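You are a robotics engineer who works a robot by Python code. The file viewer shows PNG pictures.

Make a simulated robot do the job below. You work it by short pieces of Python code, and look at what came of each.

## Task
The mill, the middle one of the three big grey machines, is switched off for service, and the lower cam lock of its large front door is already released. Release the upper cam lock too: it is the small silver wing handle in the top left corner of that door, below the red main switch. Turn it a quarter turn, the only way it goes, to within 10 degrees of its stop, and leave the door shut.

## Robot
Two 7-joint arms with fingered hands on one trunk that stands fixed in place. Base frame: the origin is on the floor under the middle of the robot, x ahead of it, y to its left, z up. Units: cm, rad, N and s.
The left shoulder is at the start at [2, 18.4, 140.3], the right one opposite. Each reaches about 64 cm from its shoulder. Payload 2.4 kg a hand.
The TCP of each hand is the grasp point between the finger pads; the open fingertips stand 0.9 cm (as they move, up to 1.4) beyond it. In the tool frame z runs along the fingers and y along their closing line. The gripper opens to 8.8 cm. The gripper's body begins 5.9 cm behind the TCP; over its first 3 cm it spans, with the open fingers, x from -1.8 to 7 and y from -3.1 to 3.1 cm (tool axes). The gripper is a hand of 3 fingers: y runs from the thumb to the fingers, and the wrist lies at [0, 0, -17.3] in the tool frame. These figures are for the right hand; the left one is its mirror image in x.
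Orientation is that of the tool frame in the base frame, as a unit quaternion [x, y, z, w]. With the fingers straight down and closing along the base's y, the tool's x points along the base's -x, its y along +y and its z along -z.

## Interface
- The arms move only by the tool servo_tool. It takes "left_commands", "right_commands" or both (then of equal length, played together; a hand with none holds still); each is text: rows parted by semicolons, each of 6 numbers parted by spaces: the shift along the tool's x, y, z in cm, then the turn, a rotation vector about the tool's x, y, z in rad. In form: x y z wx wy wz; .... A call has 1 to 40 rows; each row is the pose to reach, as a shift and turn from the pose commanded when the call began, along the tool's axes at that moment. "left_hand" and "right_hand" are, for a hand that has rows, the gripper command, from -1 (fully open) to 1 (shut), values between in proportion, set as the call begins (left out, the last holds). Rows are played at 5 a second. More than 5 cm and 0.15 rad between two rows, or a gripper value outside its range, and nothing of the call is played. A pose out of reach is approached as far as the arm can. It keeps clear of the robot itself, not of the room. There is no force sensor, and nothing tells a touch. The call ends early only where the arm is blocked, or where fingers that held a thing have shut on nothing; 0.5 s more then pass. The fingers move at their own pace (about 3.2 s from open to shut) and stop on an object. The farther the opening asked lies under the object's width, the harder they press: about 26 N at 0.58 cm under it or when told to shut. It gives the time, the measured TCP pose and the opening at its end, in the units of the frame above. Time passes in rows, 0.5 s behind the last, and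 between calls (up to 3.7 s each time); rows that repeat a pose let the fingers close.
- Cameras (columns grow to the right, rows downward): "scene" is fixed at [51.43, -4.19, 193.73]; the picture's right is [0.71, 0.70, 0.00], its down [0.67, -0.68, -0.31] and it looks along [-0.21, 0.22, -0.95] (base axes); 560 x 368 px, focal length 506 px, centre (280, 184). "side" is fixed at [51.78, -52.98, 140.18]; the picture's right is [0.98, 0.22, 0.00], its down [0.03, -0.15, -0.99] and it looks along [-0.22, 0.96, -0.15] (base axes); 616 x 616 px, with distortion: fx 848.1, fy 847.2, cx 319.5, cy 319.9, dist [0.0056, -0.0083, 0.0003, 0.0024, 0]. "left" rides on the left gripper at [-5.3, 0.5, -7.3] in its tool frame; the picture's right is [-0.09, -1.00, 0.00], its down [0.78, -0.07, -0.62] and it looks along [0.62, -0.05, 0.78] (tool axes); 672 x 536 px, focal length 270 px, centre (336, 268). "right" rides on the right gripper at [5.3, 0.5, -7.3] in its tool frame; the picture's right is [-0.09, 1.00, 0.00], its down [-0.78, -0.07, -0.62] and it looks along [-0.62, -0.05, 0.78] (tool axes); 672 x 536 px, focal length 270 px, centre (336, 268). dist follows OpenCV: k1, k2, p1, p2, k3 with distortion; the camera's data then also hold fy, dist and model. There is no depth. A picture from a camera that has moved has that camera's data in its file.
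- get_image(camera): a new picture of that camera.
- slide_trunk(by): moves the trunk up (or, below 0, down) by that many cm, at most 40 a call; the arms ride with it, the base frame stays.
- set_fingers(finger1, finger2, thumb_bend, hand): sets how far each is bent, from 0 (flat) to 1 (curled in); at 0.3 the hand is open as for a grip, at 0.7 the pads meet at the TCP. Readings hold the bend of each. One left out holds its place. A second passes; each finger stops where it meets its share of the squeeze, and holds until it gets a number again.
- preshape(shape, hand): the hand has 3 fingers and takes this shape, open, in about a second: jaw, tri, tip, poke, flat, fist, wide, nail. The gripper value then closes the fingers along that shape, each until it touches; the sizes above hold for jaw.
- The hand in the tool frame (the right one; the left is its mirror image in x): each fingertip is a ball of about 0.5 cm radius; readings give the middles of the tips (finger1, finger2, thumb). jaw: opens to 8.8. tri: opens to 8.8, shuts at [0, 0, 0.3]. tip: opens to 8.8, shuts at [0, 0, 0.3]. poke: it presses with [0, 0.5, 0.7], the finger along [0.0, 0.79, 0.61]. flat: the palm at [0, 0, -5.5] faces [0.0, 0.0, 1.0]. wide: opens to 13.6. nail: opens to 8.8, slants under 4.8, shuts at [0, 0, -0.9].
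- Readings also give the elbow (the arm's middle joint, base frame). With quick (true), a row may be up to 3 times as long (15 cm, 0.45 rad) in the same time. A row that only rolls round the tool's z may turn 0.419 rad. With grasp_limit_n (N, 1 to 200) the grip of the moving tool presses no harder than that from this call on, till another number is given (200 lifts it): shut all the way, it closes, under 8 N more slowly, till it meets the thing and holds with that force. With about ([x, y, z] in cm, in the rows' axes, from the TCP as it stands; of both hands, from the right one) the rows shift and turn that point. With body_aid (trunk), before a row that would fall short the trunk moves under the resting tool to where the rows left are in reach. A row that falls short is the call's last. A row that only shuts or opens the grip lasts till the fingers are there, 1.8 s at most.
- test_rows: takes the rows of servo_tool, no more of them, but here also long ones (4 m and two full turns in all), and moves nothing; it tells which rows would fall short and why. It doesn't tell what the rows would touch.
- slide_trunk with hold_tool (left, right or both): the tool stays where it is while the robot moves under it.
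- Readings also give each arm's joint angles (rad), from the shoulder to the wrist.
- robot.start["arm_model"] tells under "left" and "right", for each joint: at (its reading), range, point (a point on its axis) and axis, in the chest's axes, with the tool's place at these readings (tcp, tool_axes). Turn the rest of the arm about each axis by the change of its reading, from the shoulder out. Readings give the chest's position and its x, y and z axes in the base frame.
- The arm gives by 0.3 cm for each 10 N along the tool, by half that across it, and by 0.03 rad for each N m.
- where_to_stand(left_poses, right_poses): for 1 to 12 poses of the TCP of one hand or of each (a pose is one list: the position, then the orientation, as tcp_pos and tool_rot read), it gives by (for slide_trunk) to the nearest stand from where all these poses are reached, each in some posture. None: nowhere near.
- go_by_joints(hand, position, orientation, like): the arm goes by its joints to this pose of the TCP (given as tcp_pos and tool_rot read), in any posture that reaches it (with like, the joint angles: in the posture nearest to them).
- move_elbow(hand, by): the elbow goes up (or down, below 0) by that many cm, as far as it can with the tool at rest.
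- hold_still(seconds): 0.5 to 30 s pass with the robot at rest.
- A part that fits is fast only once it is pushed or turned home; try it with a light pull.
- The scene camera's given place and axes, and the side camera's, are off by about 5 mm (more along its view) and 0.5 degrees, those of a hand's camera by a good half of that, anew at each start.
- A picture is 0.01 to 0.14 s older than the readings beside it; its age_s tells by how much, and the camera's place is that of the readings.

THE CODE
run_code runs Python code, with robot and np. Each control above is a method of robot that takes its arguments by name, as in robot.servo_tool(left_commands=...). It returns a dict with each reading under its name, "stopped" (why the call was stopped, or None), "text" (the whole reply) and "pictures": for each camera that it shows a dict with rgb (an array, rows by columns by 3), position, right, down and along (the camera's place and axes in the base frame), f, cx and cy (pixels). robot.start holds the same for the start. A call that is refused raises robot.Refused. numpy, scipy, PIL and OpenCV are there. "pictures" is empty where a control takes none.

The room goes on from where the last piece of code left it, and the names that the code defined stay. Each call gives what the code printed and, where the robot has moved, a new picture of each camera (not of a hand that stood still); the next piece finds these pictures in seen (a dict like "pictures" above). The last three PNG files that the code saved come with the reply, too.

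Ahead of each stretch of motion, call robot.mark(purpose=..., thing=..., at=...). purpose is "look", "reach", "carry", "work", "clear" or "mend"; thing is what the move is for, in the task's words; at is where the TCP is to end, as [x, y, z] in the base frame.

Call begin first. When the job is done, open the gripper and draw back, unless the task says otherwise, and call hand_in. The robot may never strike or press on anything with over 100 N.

Request:
begin()

```text
The code runs in /workdir/runs/start0.
time: 0.0
left_tcp_pos: [36.33, 22.0, 132.89]
left_tool_rot: [0.0, 1.0, 0.0, 0.0]
left_grip_width: 8.77
left_shape: jaw
left_bend: [0.3, 0.3, 0.3]
left_fingertips: [[-0.79, 4.96, 0.29], [0.87, 4.88, 0.39], [0.01, -5.02, 0.29]]
left_joint angles: [2.606, -0.049, -0.192, 1.606, 0.162, -1.021, 1.344]
left_elbow: [16.38, 18.14, 159.28]
right_tcp_pos: [32.34, -3.63, 130.16]
right_tool_rot: [-0.001, 1.0, 0.0, 0.0]
right_grip_width: 8.79
right_shape: jaw
right_bend: [0.3, 0.3, 0.3]
right_fingertips: [[0.82, 4.87, 0.44], [-0.76, 4.91, 0.46], [0.04, -4.97, 0.29]]
right_joint angles: [2.519, -0.026, 0.607, 1.688, -0.398, -0.948, -0.805]
right_elbow: [17.82, -16.39, 158.58]
trunk travel left (down, up): [-61.6, 21.4]
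chest position: [0.05, -0.01, 140.19]
chest axes: [[1.0, 0.0002, -0.0003], [-0.0002, 1.0, 0.0], [0.0003, 0.0, 1.0]]
at 0 s; pictures: scene, right, left, side
```

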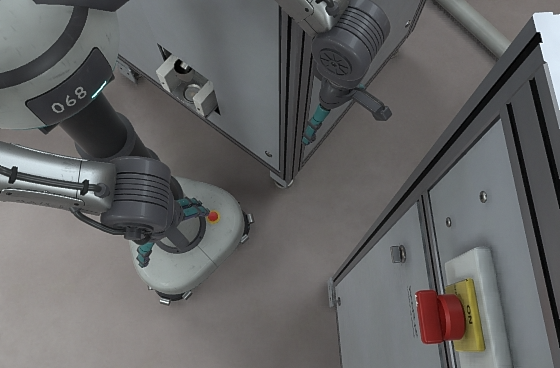

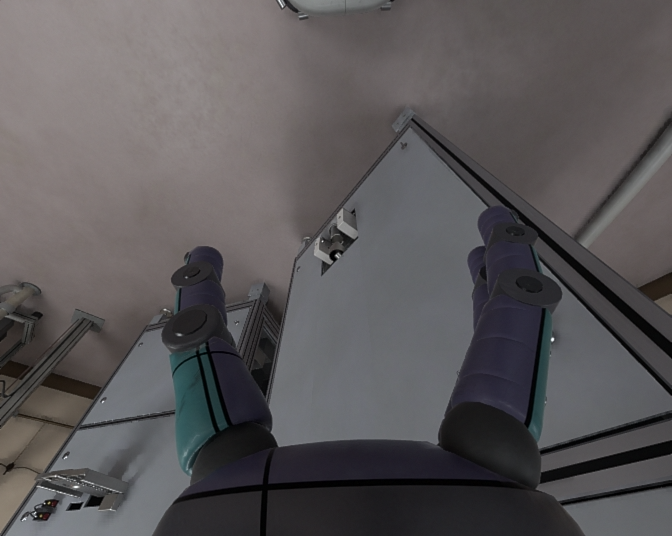

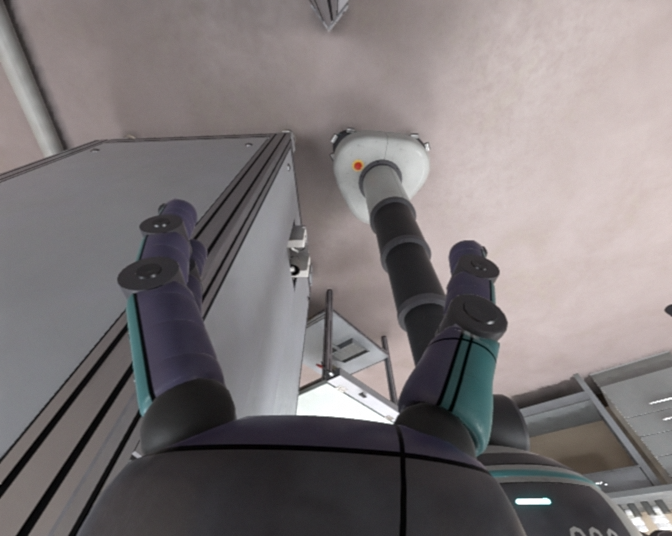

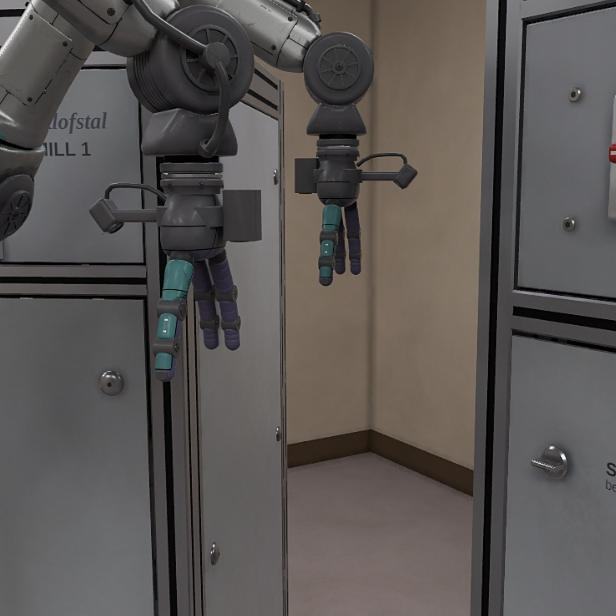

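```python
from PIL import Image
import cv2
S=robot.start
print(S.keys())
P=S['pictures']
for k,v in P.items():
    print(k,{a:b for a,b in v.items() if a!='rgb'})
    Image.fromarray(v['rgb']).save(f'{k}0.png')
def crop(p,box,s,name):
    im=Image.fromarray(p['rgb']).crop(box); im=im.resize((im.width*s,im.height*s),Image.BICUBIC); im.save(name)
crop(P['scene'],(320,150,560,368),4,'a.png')
crop(P['side'],(500,410,616,510),8,'b.png')
crop(P['scene'],(375,230,425,280),16,'c.png')
print(S['arm_model'])
```

```text
dict_keys(['stopped', 'text', 'time', 'left_tcp_pos', 'left_tool_rot', 'left_grip_width', 'left_shape', 'left_bend', 'left_fingertips', 'left_joint angles', 'left_elbow', 'right_tcp_pos', 'right_tool_rot', 'right_grip_width', 'right_shape', 'right_bend', 'right_fingertips', 'right_joint angles', 'right_elbow', 'trunk travel left (down, up)', 'chest position', 'chest axes', 'pictures', 'arm_model'])
scene {'position': array([ 51.43,  -4.19, 193.73]), 'right': array([0.7142, 0.6999, 0.    ]), 'down': array([ 0.6664, -0.6799, -0.306 ]), 'along': array([-0.2142,  0.2186, -0.952 ]), 'f': 505.5, 'cx': 280.0, 'cy': 184.0, 'age_s': 0.032}
right {'position': array([ 27.06,  -3.21, 137.45]), 'right': array([0.0841, 0.9964, 0.0016]), 'down': array([ 0.781 , -0.0669,  0.6209]), 'along': array([ 0.6189, -0.051 , -0.7838]), 'f': 269.9, 'cx': 336.0, 'cy': 268.0, 'age_s': 0.05}
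left {'position': array([ 41.41,  22.45, 140.2 ]), 'right': array([ 8.640e-02, -9.963e-01, -5.000e-04]), 'down': array([-0.7798, -0.0679,  0.6223]), 'along': array([-0.62  , -0.0534, -0.7828]), 'f': 269.9, 'cx': 336.0, 'cy': 268.0, 'age_s': 0.045}
side {'position': array([ 51.78, -52.98, 140.18]), 'right': array([0.9754, 0.2204, 0.    ]), 'down': array([ 0.034 , -0.1504, -0.988 ]), 'along': array([-0.2178,  0.9637, -0.1542]), 'f': 848.1, 'cx': 319.5, 'cy': 319.9, 'fy': 847.2, 'dist': array([ 0.0056, -0.0083,  0.0003,  0.0024,  0.    ]), 'model': 'radial', 'age_s': 0.053}
{'left': {'at': [2.6063, -0.04835, -0.19234, 1.60518, 0.16284, -1.02154, 1.34321], 'range': [[-1.15192, 2.96706], [-0.40143, 2.56563], [-2.56563, 2.56563], [0.03491, 2.51327], [-2.86234, 2.86234], [-2.00713, 2.00713], [-3.00197, 3.00197]], 'point': [[1.96, 12.31, 0.02], [1.96, 18.43, 0.02], [5.62, 18.08, 6.19], [16.37, 17.77, 19.29], [23.65, 19.02, 17.81], [36.13, 21.91, 9.97], [36.13, 21.91, 4.47]], 'axis': [[0.0, -1.0, 0.0], [-0.8602, 0.0, 0.5099], [-0.5093, 0.0483, -0.8592], [-0.1403, 0.9804, 0.1383], [-0.8311, -0.1925, 0.5218], [0.2257, -0.9742, 0.0], [-0.0003, -0.0001, 1.0]], 'slides': [False, False, False, False, False, False, False], 'tcp': [36.14, 21.91, -7.34], 'tool_axes': [[-1.0, 0.0, -0.0003], [0.0, 1.0, 0.0001], [0.0003, 0.0001, -1.0]]}, 'right': {'at': [2.51886, -0.02688, 0.60772, 1.68843, -0.39863, -0.94771, -0.80495], 'range': [[-1.15192, 2.96706], [-0.40143, 2.56563], [-2.56563, 2.56563], [0.03491, 2.51327], [-2.86234, 2.86234], [-2.00713, 2.00713], [-3.00197, 3.00197]], 'point': [[1.96, -12.32, 0.02], [1.96, -18.44, 0.02], [6.15, -18.25, 5.85], [17.63, -16.3, 18.16], [23.48, -12.07, 16.0], [32.27, -3.61, 7.25], [32.27, -3.61, 1.75]], 'axis': [[0.0, -1.0, 0.0], [0.8124, 0.0, -0.5831], [0.5829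, 0.0268, 0.8121], [-0.4767, 0.8206, 0.3151], [0.585, 0.5637, -0.583], [0.694, -0.7199, 0.0003], [0.0006, 0.0001, -1.0]], 'slides': [False, False, False, False, False, False, False], 'tcp': [32.28, -3.61, -10.06], 'tool_axes': [[-1.0, -0.0012, -0.0006], [-0.0012, 1.0, 0.0001], [0.0006, 0.0001, -1.0]]}}
at 0 s; pictures: a.png, b.png, c.png
```

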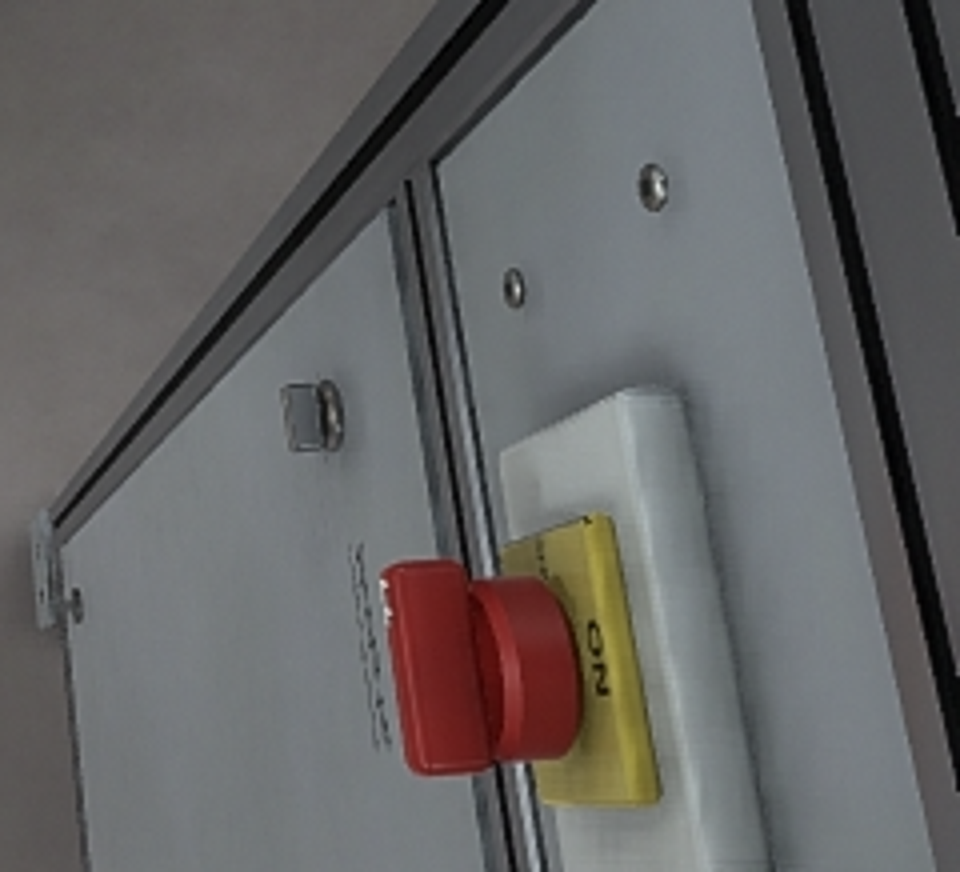

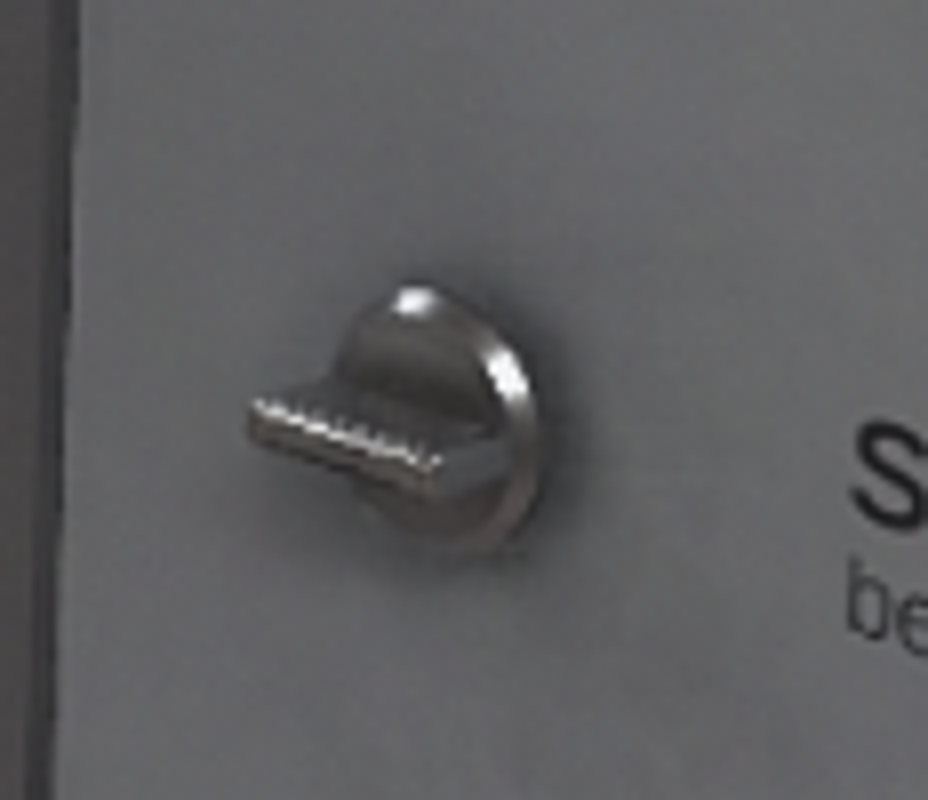

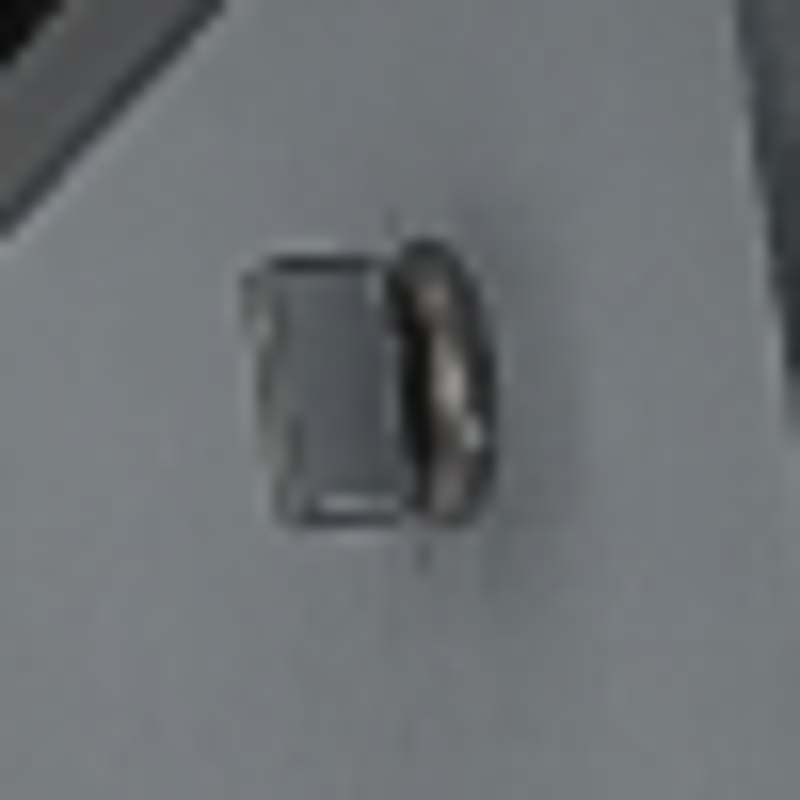

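```python
from scipy.spatial.transform import Rotation as Rot
def ray(p,u,v):
    if 'dist' in p:
        K=np.array([[p['f'],0,p['cx']],[0,p['fy'],p['cy']],[0,0,1]])
        x,y=cv2.undistortPoints(np.array([[[u,v]]],float),K,np.array(p['dist']))[0,0]
    else:
        x,y=(u-p['cx'])/p['f'],(v-p['cy'])/p['f']
    d=np.array(p['right'])*x+np.array(p['down'])*y+np.array(p['along'])
    return np.array(p['position'],float),d/np.linalg.norm(d)
def tri(*rs):
    A=np.zeros((3,3));b=np.zeros(3)
    for o,d in rs:
        M=np.eye(3)-np.outer(d,d);A+=M;b+=M@o
    x=np.linalg.solve(A,b)
    return x,[float(np.linalg.norm(np.cross(x-o,d))) for o,d in rs]
def proj(p,X):
    q=np.array(X)-p['position']
    x,y,z=q@p['right'],q@p['down'],q@p['along']
    if 'dist' in p:
        K=np.array([[p['f'],0,p['cx']],[0,p['fy'],p['cy']],[0,0,1]])
        return cv2.projectPoints(np.array([[x,y,z]]),np.zeros(3),np.zeros(3),K,np.array(p['dist']))[0][0,0]
    return np.array([p['cx']+p['f']*x/z,p['cy']+p['f']*y/z])
np.set_printoptions(precision=3,suppress=True)
sc,sd=P['scene'],P['side']
pts={'screw_up':((320+653/4,150+187/4),(575,94)),'screw_lo':((320+514/4,150+288/4),(569,224.5)),
'wing tipL':((375+255/16,230+268/16),(500+252/8,410+405/8)),
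'wing tipR':((375+290/16,230+520/16),(500+435/8,410+465/8)),
'base c':((375+440/16,230+385/16),(500+437/8,410+415/8)),
'panel corner':((320+437/4,150+162/4),(517,288)),
'door corner':((320+390/4,150+205/4),(511,333))}
for k,(a,b) in pts.items():
    print(k,*tri(ray(sc,*a),ray(sd,*b)))
crop(sd,(460,0,616,360),3,'a.png')
crop(sc,(320,265,360,320),16,'b.png')
crop(sc,(0,0,560,368),2,'c.png')
```

```text
screw_up [ 55.992  19.066 147.489] [0.2358942857172362, 0.2358942857172342]
screw_lo [ 55.974  19.039 137.197] [0.25523487453966415, 0.2552348745396693]
wing tipL [ 53.686  17.973 117.471] [0.30967654465159666, 0.3096765446516029]
wing tipR [ 55.475  16.37  117.479] [0.2984007380005406, 0.29840073800053646]
base c [ 55.626  18.375 117.369] [0.2615519600870244, 0.2615519600870384]
panel corner [ 52.059  22.933 131.474] [0.28796329888987016, 0.2879632988898614]
door corner [ 51.797  22.334 127.558] [0.1734691467211464, 0.17346914672114525]
at 0 s; pictures: a.png, b.png, c.png
```

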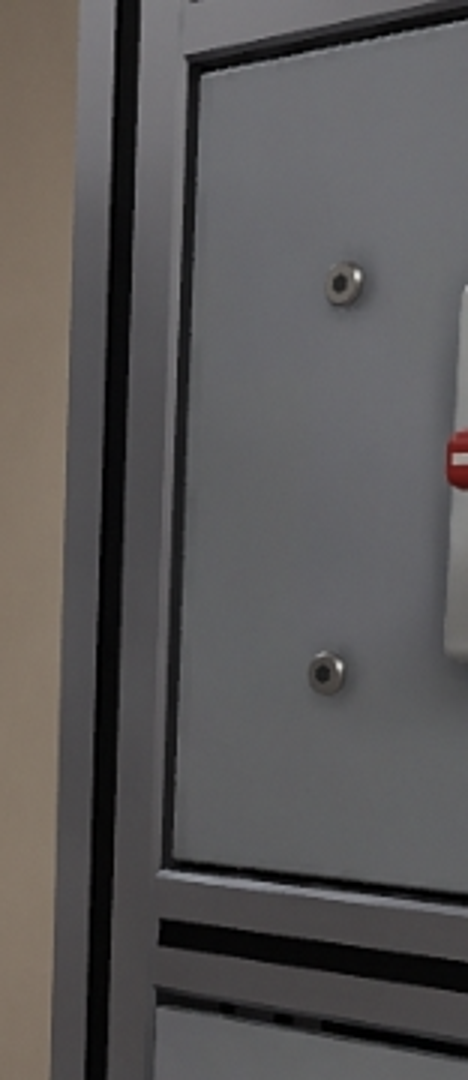

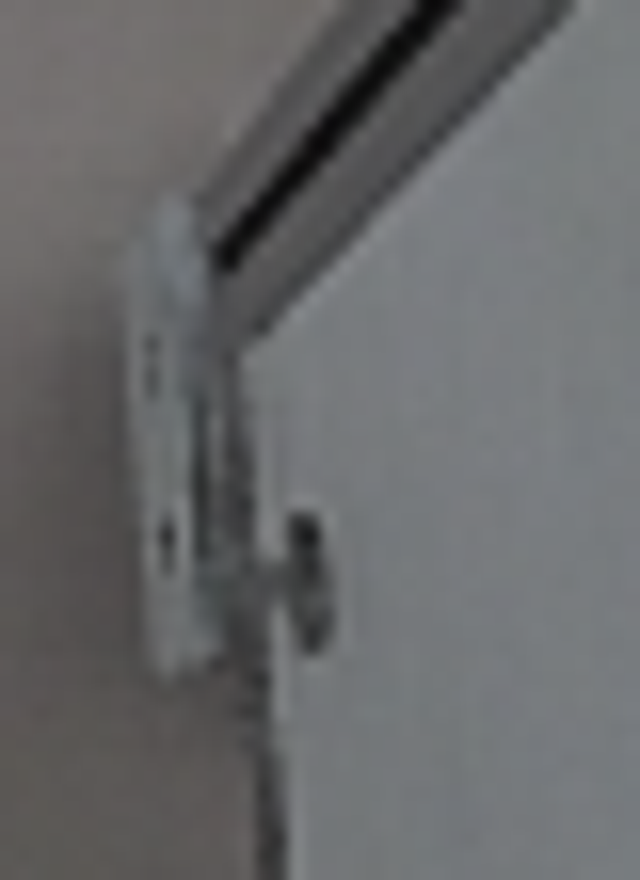

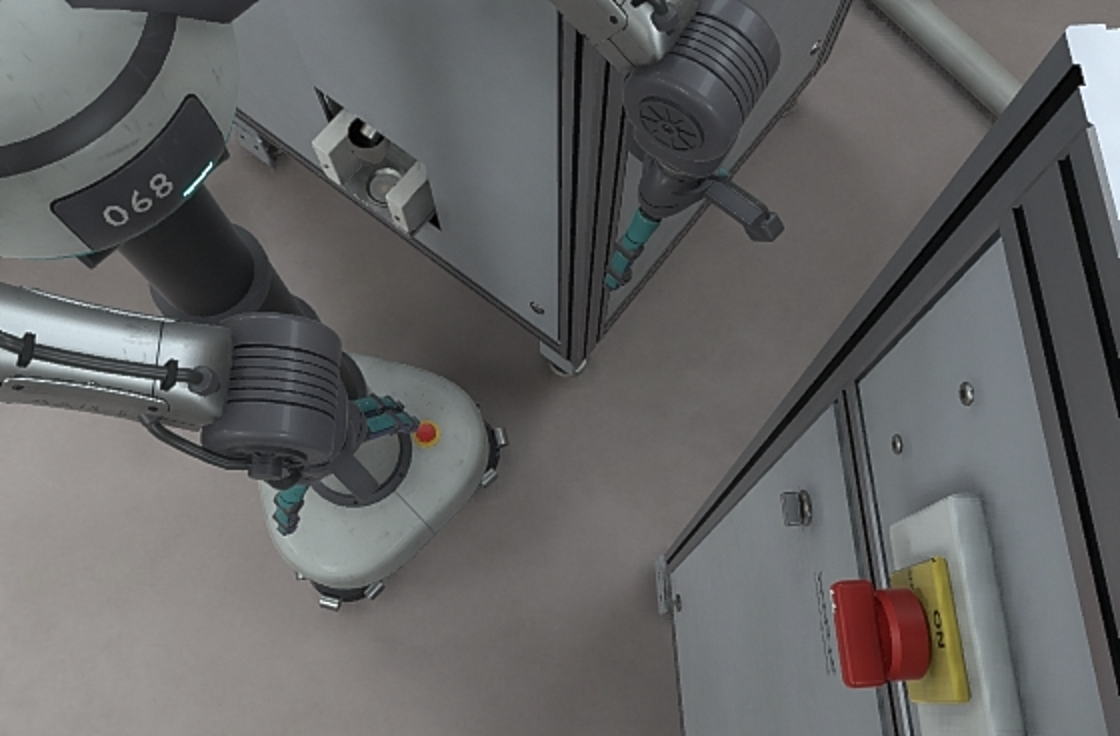

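```python
def onz(p,u,v,z):
    o,d=ray(p,u,v); return o+d*(z-o[2])/d[2]
g=sc['rgb'].astype(float).mean(2)
# dark groove of the cross-beam in scene
pp=[]
for v in range(198,285,4):
    u0=320+(408+(v-150-182/4)*4*(465-408)/(555-182))/4
    us=np.arange(int(round(u0))-2,int(round(u0))+3)
    w=np.clip(g[v,us].max()-g[v,us],0,None)**2
    u=(w*us).sum()/w.sum(); pp.append(onz(sc,u,v,129.5))
pp=np.array(pp); c=pp.mean(0); d=np.linalg.svd(pp-c)[2][0]; print(c,d,np.degrees(np.arctan2(d[1],d[0])))
# upper groove
pp=[]
for v in range(112,300,4):
    u0=(1018+(v*2-208)*(1120-1018)/(680-208))/2
    us=np.arange(int(round(u0))-5,min(560,int(round(u0))+6))
    w=np.clip(np.median(g[v,us])-g[v,us],0,None)
    u=(w*us).sum()/w.sum(); pp.append(onz(sc,u,v,155.5))
pp=np.array(pp); c=pp.mean(0); d=np.linalg.svd(pp-c)[2][0]; print(c,d,np.degrees(np.arctan2(d[1],d[0])))
# side groove
g2=sd['rgb'].astype(float).mean(2)
pp=[]
for u in range(517,615,4):
    v0=(932+(u-460-160/3)*3*(975-932)/(468-160))/3
    vs=np.arange(int(round(v0))-9,int(round(v0))+10)
    w=np.clip(35-g2[vs,u],0,None)
    v=(w*vs).sum()/w.sum(); pp.append(onz(sd,u,v,129.5))
pp=np.array(pp); c=pp.mean(0); d=np.linalg.svd(pp-c)[2][0]; print(c,d,np.degrees(np.arctan2(d[1],d[0])))
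# check calibration with fingertips
def toolM(r,h):
    return np.array(r[h+'_tcp_pos']),Rot.from_quat(r[h+'_tool_rot']).as_matrix()
for cam,name in((sd,'a.png'),(sc,'b.png')):
    im=cv2.resize(cam['rgb'],None,fx=2,fy=2,interpolation=cv2.INTER_CUBIC)
    for h in('left','right'):
        t,R=toolM(S,h)
        for f in S[h+'_fingertips']:
            uv=proj(cam,t+R@np.array(f)); print(h,uv)
            cv2.circle(im,tuple(int(round(x)) for x in uv*2+.5),3,(255,255,0),1)
    Image.fromarray(im).save(name)
# left machine corner
print(tri(ray(sc,287,181),ray(P['left'],288,133),ray(P['right'],412,120)))
```

```text
[ 55.908  18.568 129.5  ] [ 0.743 -0.67   0.   ] -42.05090395440965
[ 57.902  17.264 155.5  ] [ 0.742 -0.67   0.   ] -42.05672578296929
[ 56.193  19.382 129.5  ] [ 0.752 -0.66   0.   ] -41.27050534773334
left [354.102 267.515]
left [336.977 268.277]
left [323.506 278.002]
right [205.776 341.566]
right [227.837 342.657]
right [158.969 369.551]
left [366.007  94.817]
left [356.301  87.846]
left [310.802 139.947]
right [200.606 203.962]
right [209.097 211.932]
right [147.61  261.478]
(array([32.656, 17.96 , 98.238]), [2.3572348302570285, 10.438090350941923, 11.795905484136432])
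at 0 s; pictures: a.png, b.png
```

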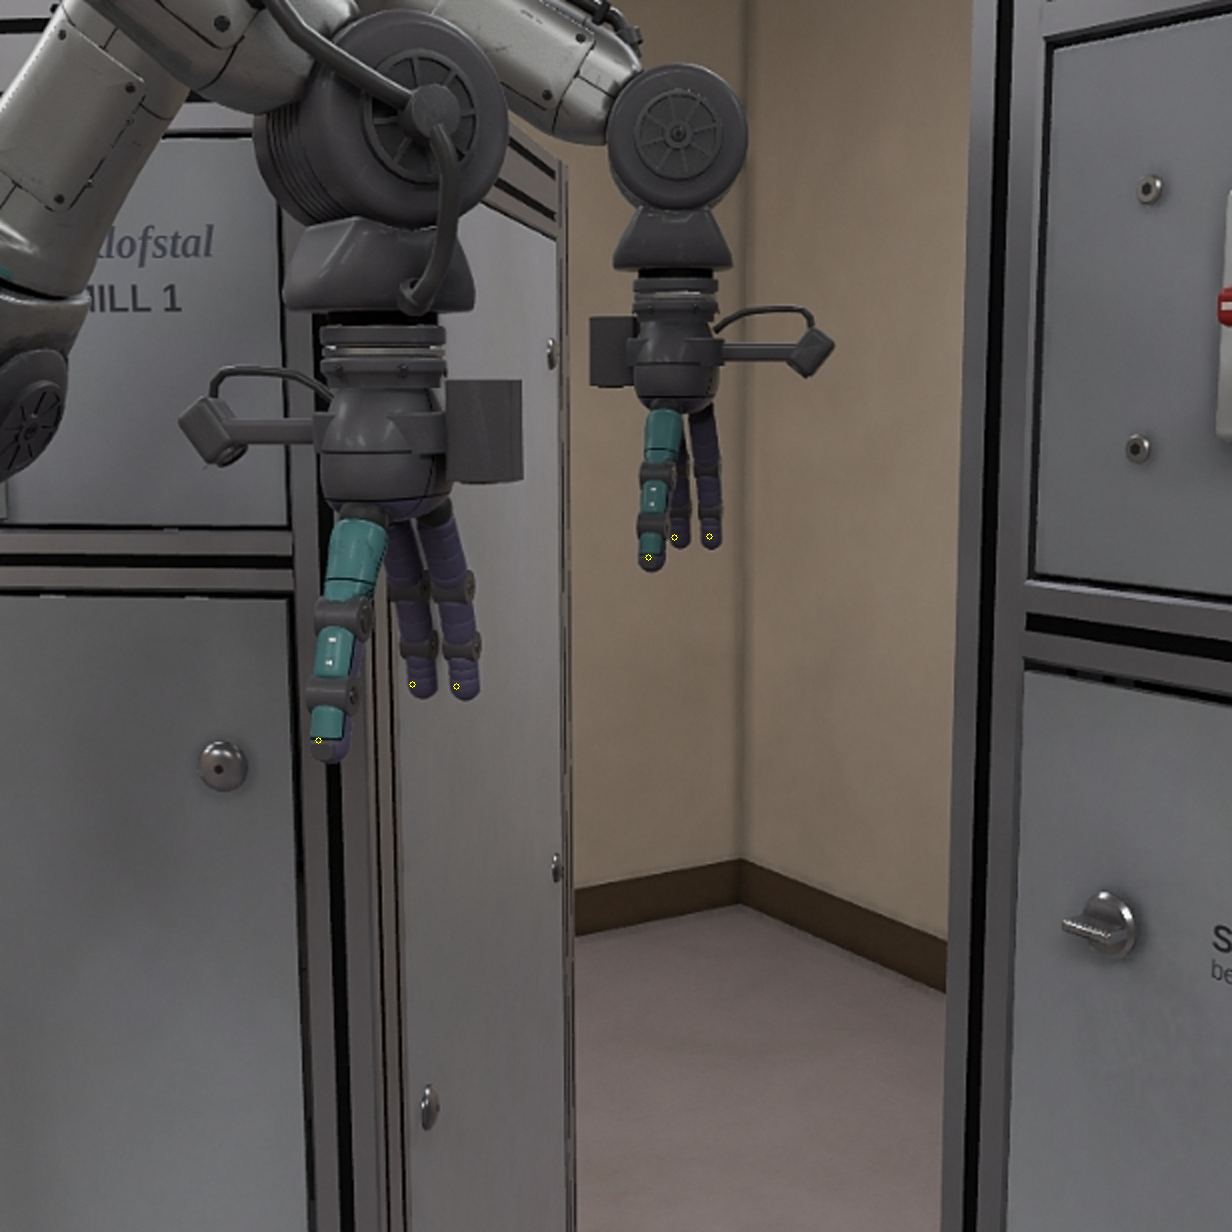

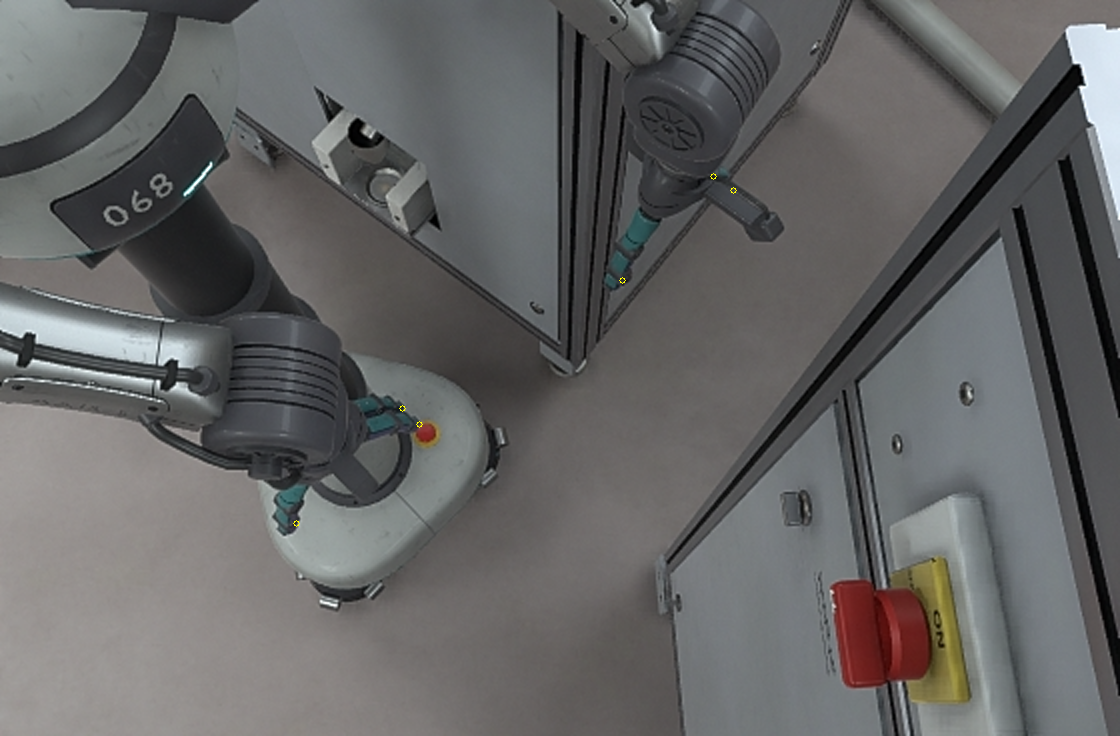

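```python
a=np.radians(-41.9); e=np.array([np.cos(a),np.sin(a),0]); n=np.array([-np.sin(a),np.cos(a),0]); up=np.array([0,0,1.])
W=np.array([54.58,17.17,117.45])  # middle of wing's outer edge
def Rg(sign,roll=0):
    y=up*sign; R=np.c_[np.cross(y,n),y,n]
    return R@Rot.from_rotvec([0,0,roll]).as_matrix()
def pose(t,R): return list(map(float,t))+list(map(float,Rot.from_matrix(R).as_quat()))
G=W+0.5*n
for h in('left','right'):
    for s in(1,-1):
        ps=[pose(G-6*n,Rg(s)),pose(G,Rg(s)),pose(G,Rg(s,1.6)),pose(G,Rg(s,-1.6))]
        try: print(h,s,robot.where_to_stand(**{h+'_poses':ps})['text'])
        except Exception as ex: print(ex)
AM=S['arm_model']
def fk(h,q):
    m=AM[h]; R=np.eye(3); t=np.zeros(3); pts=[]
    for i in range(7):
        p=np.array(m['point'][i]); ax=np.array(m['axis'][i]); pts.append(R@p+t)
        Ri=Rot.from_rotvec(ax/np.linalg.norm(ax)*(q[i]-m['at'][i])).as_matrix()
        t=t+R@(p-Ri@p); R=R@Ri
    return R@np.array(m['tcp'])+t, R@np.array(m['tool_axes']).T, np.array(pts)
from scipy.optimize import least_squares
def ik(h,t,R,q0,cz):
    m=AM[h]; lo,hi=np.array(m['range']).T
    def f(q):
        tt,RR,_=fk(h,q)
        return np.r_[tt+[0,0,cz]-t,20*Rot.from_matrix(RR.T@R).as_rotvec(),0.1*(q-q0)]
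    r=least_squares(f,np.clip(q0,lo+1e-3,hi-1e-3),bounds=(lo,hi)); return r.x,np.linalg.norm(r.fun[:6])
t0,R0=toolM(S,'left')
for s in(1,-1):
    dz=-18; q=np.array(S['left_joint angles']); rv=Rot.from_matrix(R0.T@Rg(s)).as_rotvec(); print(s,rv,np.linalg.norm(rv))
    for u in np.linspace(0,1,11):
        t=(t0+[0,0,dz])*(1-u)+u*(G-6*n); R=R0@Rot.from_rotvec(rv*u).as_matrix()
        q,er=ik('left',t,R,q,140.2+dz); pts=fk('left',q)[2]+[0,0,140.2+dz]; print(round(u,1),q,round(er,2),pts[3],pts[5])
    q,er=ik('left',G,R,q,140.2+dz); print(q,er)
print(onz(sc,283,183,0),onz(sc,331,280,0))
print(proj(P['right'],W))
crop(P['right'],(500,290,600,390),8,'a.png')
crop(P['right'],(380,100,440,170),12,'b.png')
```

```text
left 1 by: -20.0
left -1 by: -20.0
right 1 by: None
right -1 by: None
1 [-1.494 -0.572  0.572] 1.6989913910084287
0.0 [ 2.599 -0.045 -0.194  1.591  0.161 -1.028  1.343] 0.0 [ 16.507  17.847 141.389] [ 36.325  22.002 132.2  ]
0.1 [ 2.586 -0.17  -0.191  1.576  0.123 -0.967  1.38 ] 0.0 [ 16.617  14.856 140.977] [ 36.724  18.564 132.235]
0.2 [ 2.566 -0.297 -0.2    1.555  0.081 -0.911  1.422] 0.0 [ 16.651  11.928 140.145] [ 37.005  15.256 131.835]
0.3 [ 2.54  -0.401 -0.199  1.528 -0.008 -0.862  1.5  ] 0.0 [ 16.65    9.553 139.096] [ 37.204  12.148 131.017]
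0.4 [ 2.52  -0.401 -0.085  1.494 -0.318 -0.846  1.733] 0.0 [ 16.96    9.281 138.674] [ 37.355   9.303 129.814]
0.5 [ 2.477 -0.401  0.012  1.453 -0.624 -0.883  1.945] 0.0 [ 17.599   9.048 137.93 ] [ 37.497   6.776 128.268]
0.6 [ 2.414 -0.401  0.092  1.405 -0.903 -0.963  2.111] 0.0 [ 18.494   8.856 136.862] [ 37.668   4.617 126.429]
0.7 [ 2.334 -0.401  0.154  1.348 -1.151 -1.068  2.222] 0.0 [ 19.551   8.709 135.468] [ 37.904   2.86  124.358]
0.8 [ 2.241 -0.401  0.195  1.282 -1.373 -1.18   2.281] 0.0 [ 20.664   8.611 133.76 ] [ 38.241   1.532 122.124]
0.9 [ 2.137 -0.401  0.216  1.204 -1.577 -1.286  2.298] 0.0 [ 21.73    8.563 131.771] [ 38.711   0.644 119.796]
1.0 [ 2.027 -0.401  0.213  1.111 -1.768 -1.37   2.281] 0.0 [ 22.662   8.568 129.54 ] [ 39.343   0.196 117.45 ]
[ 1.897 -0.289  0.137  0.878 -1.834 -1.244  2.172] 0.0005870803937864737
-1 [ 0.687 -1.795 -1.795] 2.6303879653732065
0.0 [ 2.599 -0.045 -0.194  1.591  0.161 -1.028  1.343] 0.0 [ 16.507  17.847 141.389] [ 36.325  22.002 132.2  ]
0.1 [ 2.663 -0.045 -0.188  1.701  0.279 -0.816  1.439] 0.0 [ 15.257  17.845 142.276] [ 34.605  22.007 132.137]
0.2 [ 2.716 -0.045 -0.16   1.819  0.404 -0.572  1.522] 0.0 [ 14.197  17.757 142.938] [ 32.891  21.396 131.46 ]
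0.3 [ 2.747 -0.033 -0.097  1.929  0.528 -0.293  1.601] 0.0 [ 13.557  17.888 143.306] [ 31.402  20.149 130.233]
0.4 [2.743 0.002 0.007 2.013 0.622 0.026 1.702] 0.0 [ 13.656  18.453 143.259] [ 30.34   18.29  128.559]
0.5 [2.691 0.016 0.12  2.052 0.668 0.353 1.864] 0.0 [ 14.723  18.498 142.629] [ 29.879  15.886 126.569]
0.6 [ 2.605 -0.044  0.199  2.029  0.741  0.632  2.051] 0.0 [ 16.364  16.86  141.442] [ 30.151  13.041 124.419]
0.7 [ 2.502 -0.147  0.246  1.933  0.882  0.854  2.199] 0.0 [ 18.059  14.302 139.633] [ 31.237   9.89  122.273]
0.8 [ 2.379 -0.243  0.271  1.757  1.058  1.043  2.282] 0.0 [ 19.707  11.994 137.155] [ 33.163   6.587 120.298]
0.9 [ 2.226 -0.316  0.277  1.495  1.218  1.224  2.308] 0.0 [ 21.352  10.305 133.939] [ 35.897   3.298 118.647]
1.0 [ 2.019 -0.372  0.261  1.11   1.325  1.401  2.273] 0.0 [ 22.918   9.092 129.5  ] [ 39.35    0.189 117.45 ]
[ 1.892 -0.267  0.186  0.877  1.261  1.267  2.164] 0.0005839086636586446
[ 8.408 41.443  0.   ] [48.44  26.514  0.   ]
[528.518 333.724]
at 0 s; pictures: scene, side, a.png, b.png
```

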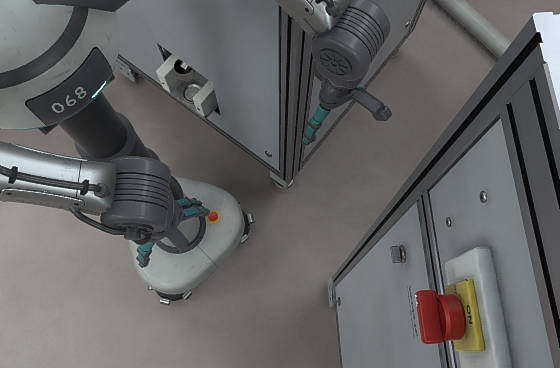

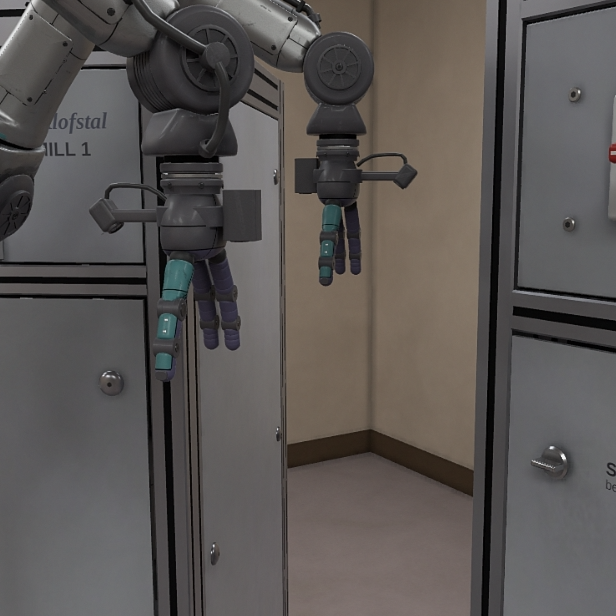

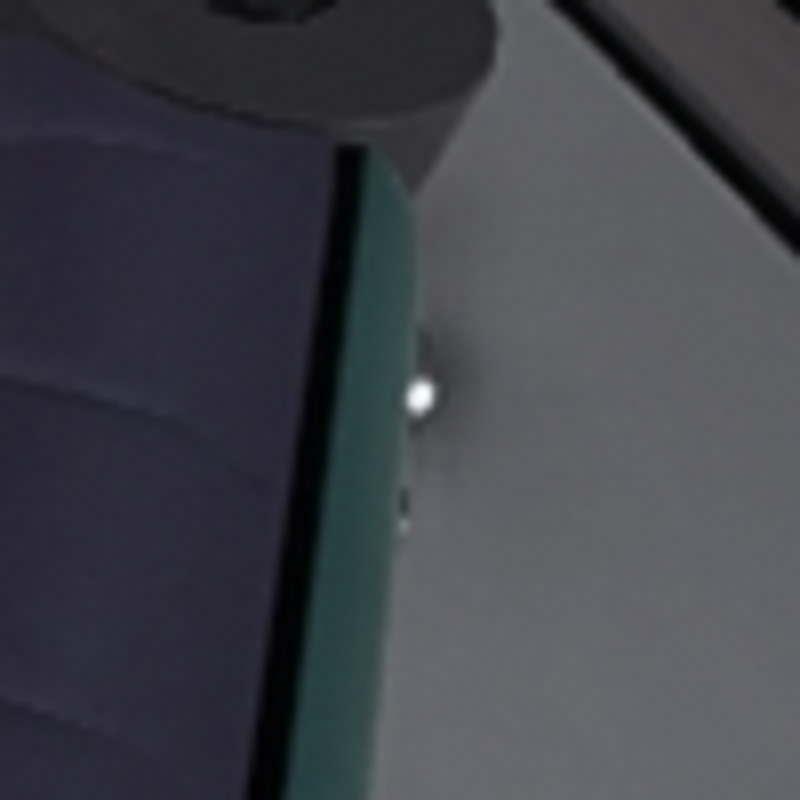

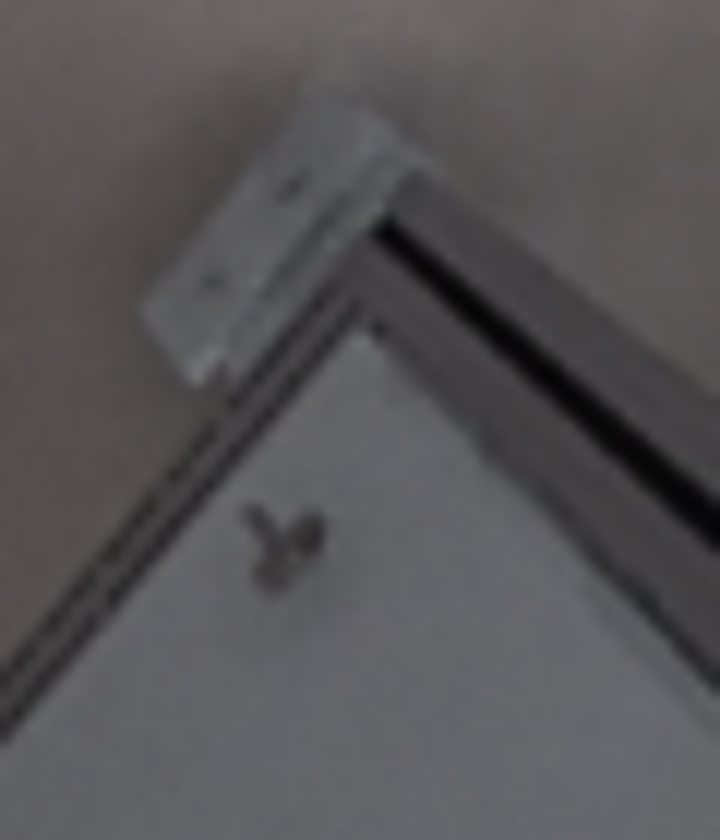

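```python
dz=-20; cz=140.2+dz
PRE=G-5.5*n
def ease(N,k=0.2):
    s=(np.arange(N)+.5)/N; v=np.minimum(1,np.minimum(s,1-s)/k+0.15); return np.cumsum(v)/v.sum()
def approach(t0,R0,N=32):
    rv=Rot.from_matrix(R0.T@Rg(1)).as_rotvec(); out=[]
    for u in ease(N):
        R=R0@Rot.from_rotvec(rv*u).as_matrix()@Rot.from_rotvec([0,0,np.pi*u]).as_matrix()
        out.append((t0*(1-u)+u*PRE,R))
    return out
def rows(t0,R0,ps):
    return '; '.join(' '.join(f'{x:.4f}' for x in np.r_[R0.T@(t-t0),Rot.from_matrix(R0.T@R).as_rotvec()]) for t,R in ps)
ps=approach(t0+[0,0,dz],R0); q=np.array(S['left_joint angles']); Rp=R0
for t,R in ps:
    q,er=ik('left',t,R,q,cz)
    pts=[t+R@np.array(p) for p in([0,5.6,1],[0,-5.6,1],[-9,0,-7],[6,0,-7])]
    print(q,round(er,2),t,'step',round(Rot.from_matrix(Rp.T@R).magnitude(),3),'clear',round(min((W-p)@n for p in pts),1)); Rp=R
print(ps[-1][1],Rg(-1))
```

```text
[ 2.6   -0.051 -0.188  1.59   0.15  -1.023  1.326] 0.0 [ 36.454  21.929 112.928] step 0.034 clear 2.8
[ 2.6   -0.059 -0.178  1.587  0.13  -1.014  1.298] 0.0 [ 36.663  21.809 112.992] step 0.057 clear 3.3
[ 2.6   -0.072 -0.164  1.583  0.102 -1.002  1.258] 0.0 [ 36.957  21.64  113.082] step 0.08 clear 3.7
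[ 2.6   -0.089 -0.147  1.578  0.065 -0.987  1.208] 0.0 [ 37.337  21.423 113.198] step 0.103 clear 3.3
[ 2.598 -0.109 -0.127  1.571  0.02  -0.971  1.146] 0.0 [ 37.801  21.157 113.34 ] step 0.126 clear 2.9
[ 2.595 -0.134 -0.106  1.562 -0.035 -0.954  1.074] 0.0 [ 38.345  20.845 113.506] step 0.148 clear 2.6
[ 2.59  -0.159 -0.086  1.552 -0.09  -0.939  1.002] 0.0 [ 38.889  20.532 113.673] step 0.148 clear 2.3
[ 2.585 -0.184 -0.067  1.541 -0.146 -0.927  0.93 ] 0.0 [ 39.433  20.22  113.839] step 0.148 clear 2.2
[ 2.578 -0.21  -0.051  1.53  -0.203 -0.917  0.858] 0.0 [ 39.977  19.908 114.005] step 0.148 clear 2.2
[ 2.569 -0.236 -0.037  1.518 -0.261 -0.909  0.786] 0.0 [ 40.521  19.596 114.172] step 0.148 clear 2.3
[ 2.559 -0.262 -0.024  1.506 -0.319 -0.903  0.713] 0.0 [ 41.065  19.284 114.338] step 0.148 clear 2.5
[ 2.548 -0.288 -0.014  1.492 -0.377 -0.9    0.64 ] 0.0 [ 41.609  18.972 114.504] step 0.148 clear 2.7
[ 2.536 -0.315 -0.005  1.478 -0.435 -0.898  0.566] 0.0 [ 42.153  18.66  114.671] step 0.148 clear 3.0
[ 2.522 -0.341  0.001  1.464 -0.493 -0.898  0.491] 0.0 [ 42.697  18.348 114.837] step 0.148 clear 3.4
[ 2.507 -0.367  0.005  1.448 -0.551 -0.901  0.415] 0.0 [ 43.241  18.036 115.004] step 0.148 clear 3.7
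[ 2.49  -0.392  0.008  1.432 -0.609 -0.904  0.338] 0.0 [ 43.785  17.724 115.17 ] step 0.148 clear 4.1
[ 2.471 -0.401  0.027  1.415 -0.694 -0.921  0.275] 0.0 [ 44.329  17.412 115.336] step 0.148 clear 4.5
[ 2.45  -0.401  0.055  1.398 -0.794 -0.947  0.217] 0.0 [ 44.874  17.1   115.503] step 0.148 clear 4.8
[ 2.427 -0.401  0.081  1.379 -0.89  -0.977  0.153] 0.0 [ 45.418  16.788 115.669] step 0.148 clear 5.1
[ 2.402 -0.401  0.105  1.36  -0.983 -1.009  0.082] 0.0 [ 45.962  16.476 115.836] step 0.148 clear 5.4
[ 2.375 -0.401  0.126  1.34  -1.071 -1.044  0.004] 0.0 [ 46.506  16.164 116.002] step 0.148 clear 5.0
[ 2.346 -0.401  0.145  1.319 -1.157 -1.08  -0.08 ] 0.0 [ 47.05   15.852 116.168] step 0.148 clear 4.5
[ 2.315 -0.401  0.161  1.297 -1.239 -1.117 -0.17 ] 0.0 [ 47.594  15.54  116.335] step 0.148 clear 4.2
[ 2.283 -0.401  0.174  1.274 -1.319 -1.154 -0.266] 0.0 [ 48.138  15.228 116.501] step 0.148 clear 3.9
[ 2.25  -0.401  0.185  1.249 -1.396 -1.19  -0.367] 0.0 [ 48.682  14.916 116.667] step 0.148 clear 3.8
[ 2.216 -0.401  0.193  1.224 -1.471 -1.224 -0.473] 0.0 [ 49.226  14.604 116.834] step 0.148 clear 3.7
[ 2.181 -0.401  0.197  1.196 -1.544 -1.257 -0.584] 0.0 [ 49.77   14.292 117.   ] step 0.148 clear 3.7
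[ 2.15  -0.401  0.199  1.172 -1.605 -1.283 -0.681] 0.0 [ 50.234  14.026 117.142] step 0.126 clear 3.7
[ 2.125 -0.401  0.199  1.151 -1.654 -1.302 -0.763] 0.0 [ 50.613  13.808 117.258] step 0.103 clear 3.8
[ 2.105 -0.401  0.198  1.134 -1.691 -1.317 -0.828] 0.0 [ 50.908  13.64  117.348] step 0.08 clear 3.9
[ 2.09  -0.401  0.196  1.121 -1.717 -1.326 -0.874] 0.0 [ 51.117  13.52  117.412] step 0.057 clear 4.0
[ 2.082 -0.401  0.195  1.114 -1.733 -1.331 -0.902] 0.0 [ 51.241  13.448 117.45 ] step 0.034 clear 4.0
[[ 0.744  0.     0.668]
 [-0.668 -0.     0.744]
 [ 0.    -1.    -0.   ]] [[ 0.744  0.     0.668]
 [-0.668  0.     0.744]
 [ 0.    -1.     0.   ]]
at 0 s; pictures: none, as the robot has not moved
```

```python
robot.mark(purpose='reach',thing='upper cam lock (silver wing handle)',at=[float(x) for x in t0+[0,0,-20]])
r=robot.slide_trunk(by=-20); print(r['text'])
tl,Rl=toolM(r,'left'); tr,Rr=toolM(r,'right')
N=33; us=ease(N)
psl=[(t+np.array([-2.,0,0])*np.sin(np.pi*u),R) for (t,R),u in zip(approach(tl,Rl,N),us)]
ur=np.r_[ease(20),np.ones(N-20)]
psr=[(tr+u*np.array([-2,-17.,0]),Rr) for u in ur]
L,Rt=rows(tl,Rl,psl),rows(tr,Rr,psr)
print(robot.test_rows(left_commands=L,right_commands=Rt)['text'])
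```

```text
time: 3.0
left_tcp_pos: [36.17, 21.91, 113.01]
left_tool_rot: [0.0, 1.0, 0.0, 0.0]
left_grip_width: 8.77
left_shape: jaw
left_bend: [0.3, 0.3, 0.3]
left_fingertips: [[-0.79, 4.96, 0.29], [0.87, 4.88, 0.39], [0.01, -5.02, 0.29]]
left_joint angles: [2.608, -0.051, -0.194, 1.604, 0.164, -1.025, 1.344]
left_elbow: [16.44, 17.55, 139.61]
right_tcp_pos: [32.37, -3.67, 110.15]
right_tool_rot: [-0.001, 1.0, 0.0, 0.0]
right_grip_width: 8.79
right_shape: jaw
right_bend: [0.3, 0.3, 0.3]
right_fingertips: [[0.82, 4.87, 0.44], [-0.76, 4.91, 0.46], [0.04, -4.97, 0.29]]
right_joint angles: [2.52, -0.026, 0.609, 1.686, -0.398, -0.951, -0.806]
right_elbow: [17.59, -16.43, 138.49]
trunk travel left (down, up): [-41.6, 41.4]
chest position: [0.01, 0.09, 120.16]
chest axes: [[1.0, 0.0, -0.0003], [0.0, 1.0, 0.0], [0.0003, 0.0, 1.0]]
left hand would fall short: row 26 (row 26: joint 2 at its end (1 is at the shoulder); short by 0.8 cm and 5.411 rad; another posture of the arm reaches the last pose; with body_aid the robot looks for a place from which the rows are in reach)
left fingertips at the last pose, as now bent (base frame): [[50.8, 14.2, 112.4], [52.0, 13.1, 112.4], [51.4, 13.7, 122.3]]
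right fingertips at the last pose, as now bent (base frame): [[29.5, -15.7, 109.8], [31.1, -15.7, 109.8], [30.3, -25.6, 109.9]]
at 3 s; pictures: scene, right, left, side
```

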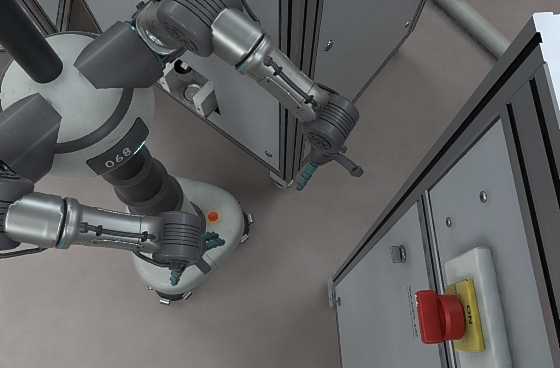

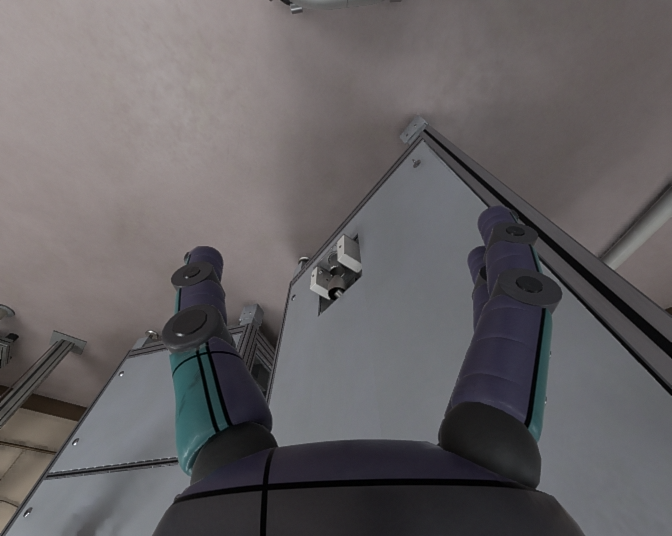

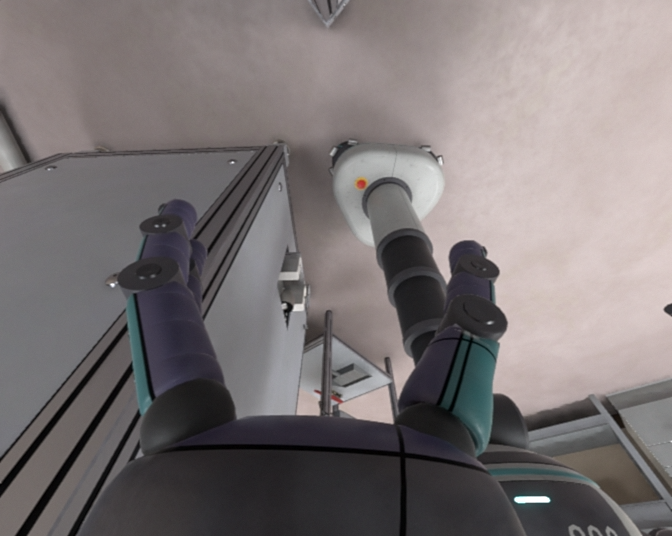

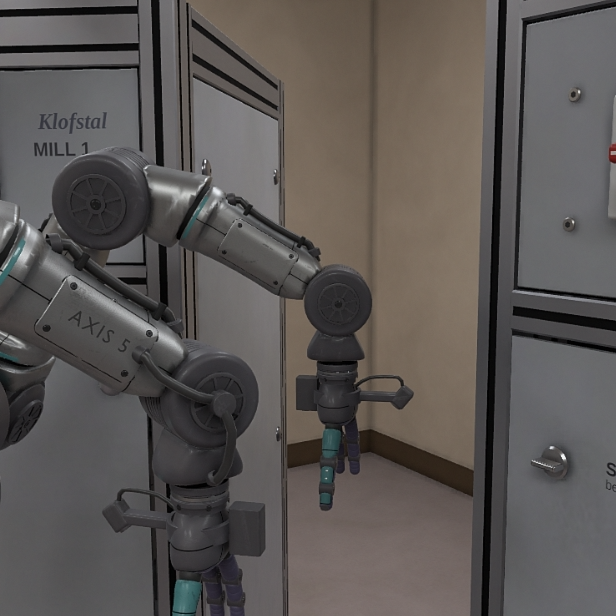

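```python
def rows(t0,R0,ps):
    out=[];prev=np.zeros(3)
    for t,R in ps:
        v=Rot.from_matrix(R0.T@R).as_rotvec(); m=np.linalg.norm(v)
        if m>1e-6:
            v2=v*(1-2*np.pi/m)
            if np.linalg.norm(v2-prev)<np.linalg.norm(v-prev): v=v2
        prev=v; out.append(np.r_[R0.T@(t-t0),v])
    rows.last=np.array(out)
    return '; '.join(' '.join(f'{x:.4f}' for x in o) for o in out)
N=38; us=ease(N)
psl=[(t+np.array([-2.,0,0])*np.sin(np.pi*u),R) for (t,R),u in zip(approach(tl,Rl,N),us)]
ur=np.r_[ease(20),np.ones(N-20)]
psr=[(tr+u*np.array([-2,-17.,0]),Rr) for u in ur]
Rt=rows(tr,Rr,psr); L=rows(tl,Rl,psl)
print(np.linalg.norm(np.diff(rows.last[:,3:],axis=0),axis=1))
print(robot.test_rows(left_commands=L,right_commands=Rt)['text'])
for sgn in(1,-1):
    ps2=psl[1::2]+[(G,Rg(-1))]+[(G,Rg(-1,sgn*x)) for x in np.linspace(0.2,1.7,8)]
    pr2=psr[1::2]+[psr[-1]]*9
    print(sgn,robot.test_rows(left_commands=rows(tl,Rl,ps2),right_commands=rows(tr,Rr,pr2))['text'])
```

```text
[0.043 0.06  0.076 0.092 0.109 0.124 0.124 0.124 0.124 0.124 0.124 0.125
 0.125 0.125 0.125 0.126 0.126 0.127 0.127 0.128 0.13  0.131 0.133 0.135
 0.138 0.141 0.144 0.149 0.154 0.16  0.166 0.151 0.133 0.113 0.091 0.068
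 0.043]
every row is in reach
left fingertips at the last pose, as now bent (base frame): [[50.8, 14.2, 112.4], [52.0, 13.1, 112.4], [51.4, 13.7, 122.3]]
right fingertips at the last pose, as now bent (base frame): [[29.5, -15.7, 109.8], [31.1, -15.7, 109.8], [30.3, -25.6, 109.9]]
1 every row is in reach
left fingertips at the last pose, as now bent (base frame): [[51.6, 20.9, 118.7], [51.4, 21.1, 117.2], [58.8, 14.5, 116.7]]
right fingertips at the last pose, as now bent (base frame): [[29.5, -15.7, 109.8], [31.1, -15.7, 109.8], [30.3, -25.6, 109.9]]
-1 every row is in reach
left fingertips at the last pose, as now bent (base frame): [[58.8, 14.5, 117.2], [58.7, 14.6, 118.7], [51.4, 21.1, 116.7]]
right fingertips at the last pose, as now bent (base frame): [[29.5, -15.7, 109.8], [31.1, -15.7, 109.8], [30.3, -25.6, 109.9]]
at 3 s; pictures: scene, side
```

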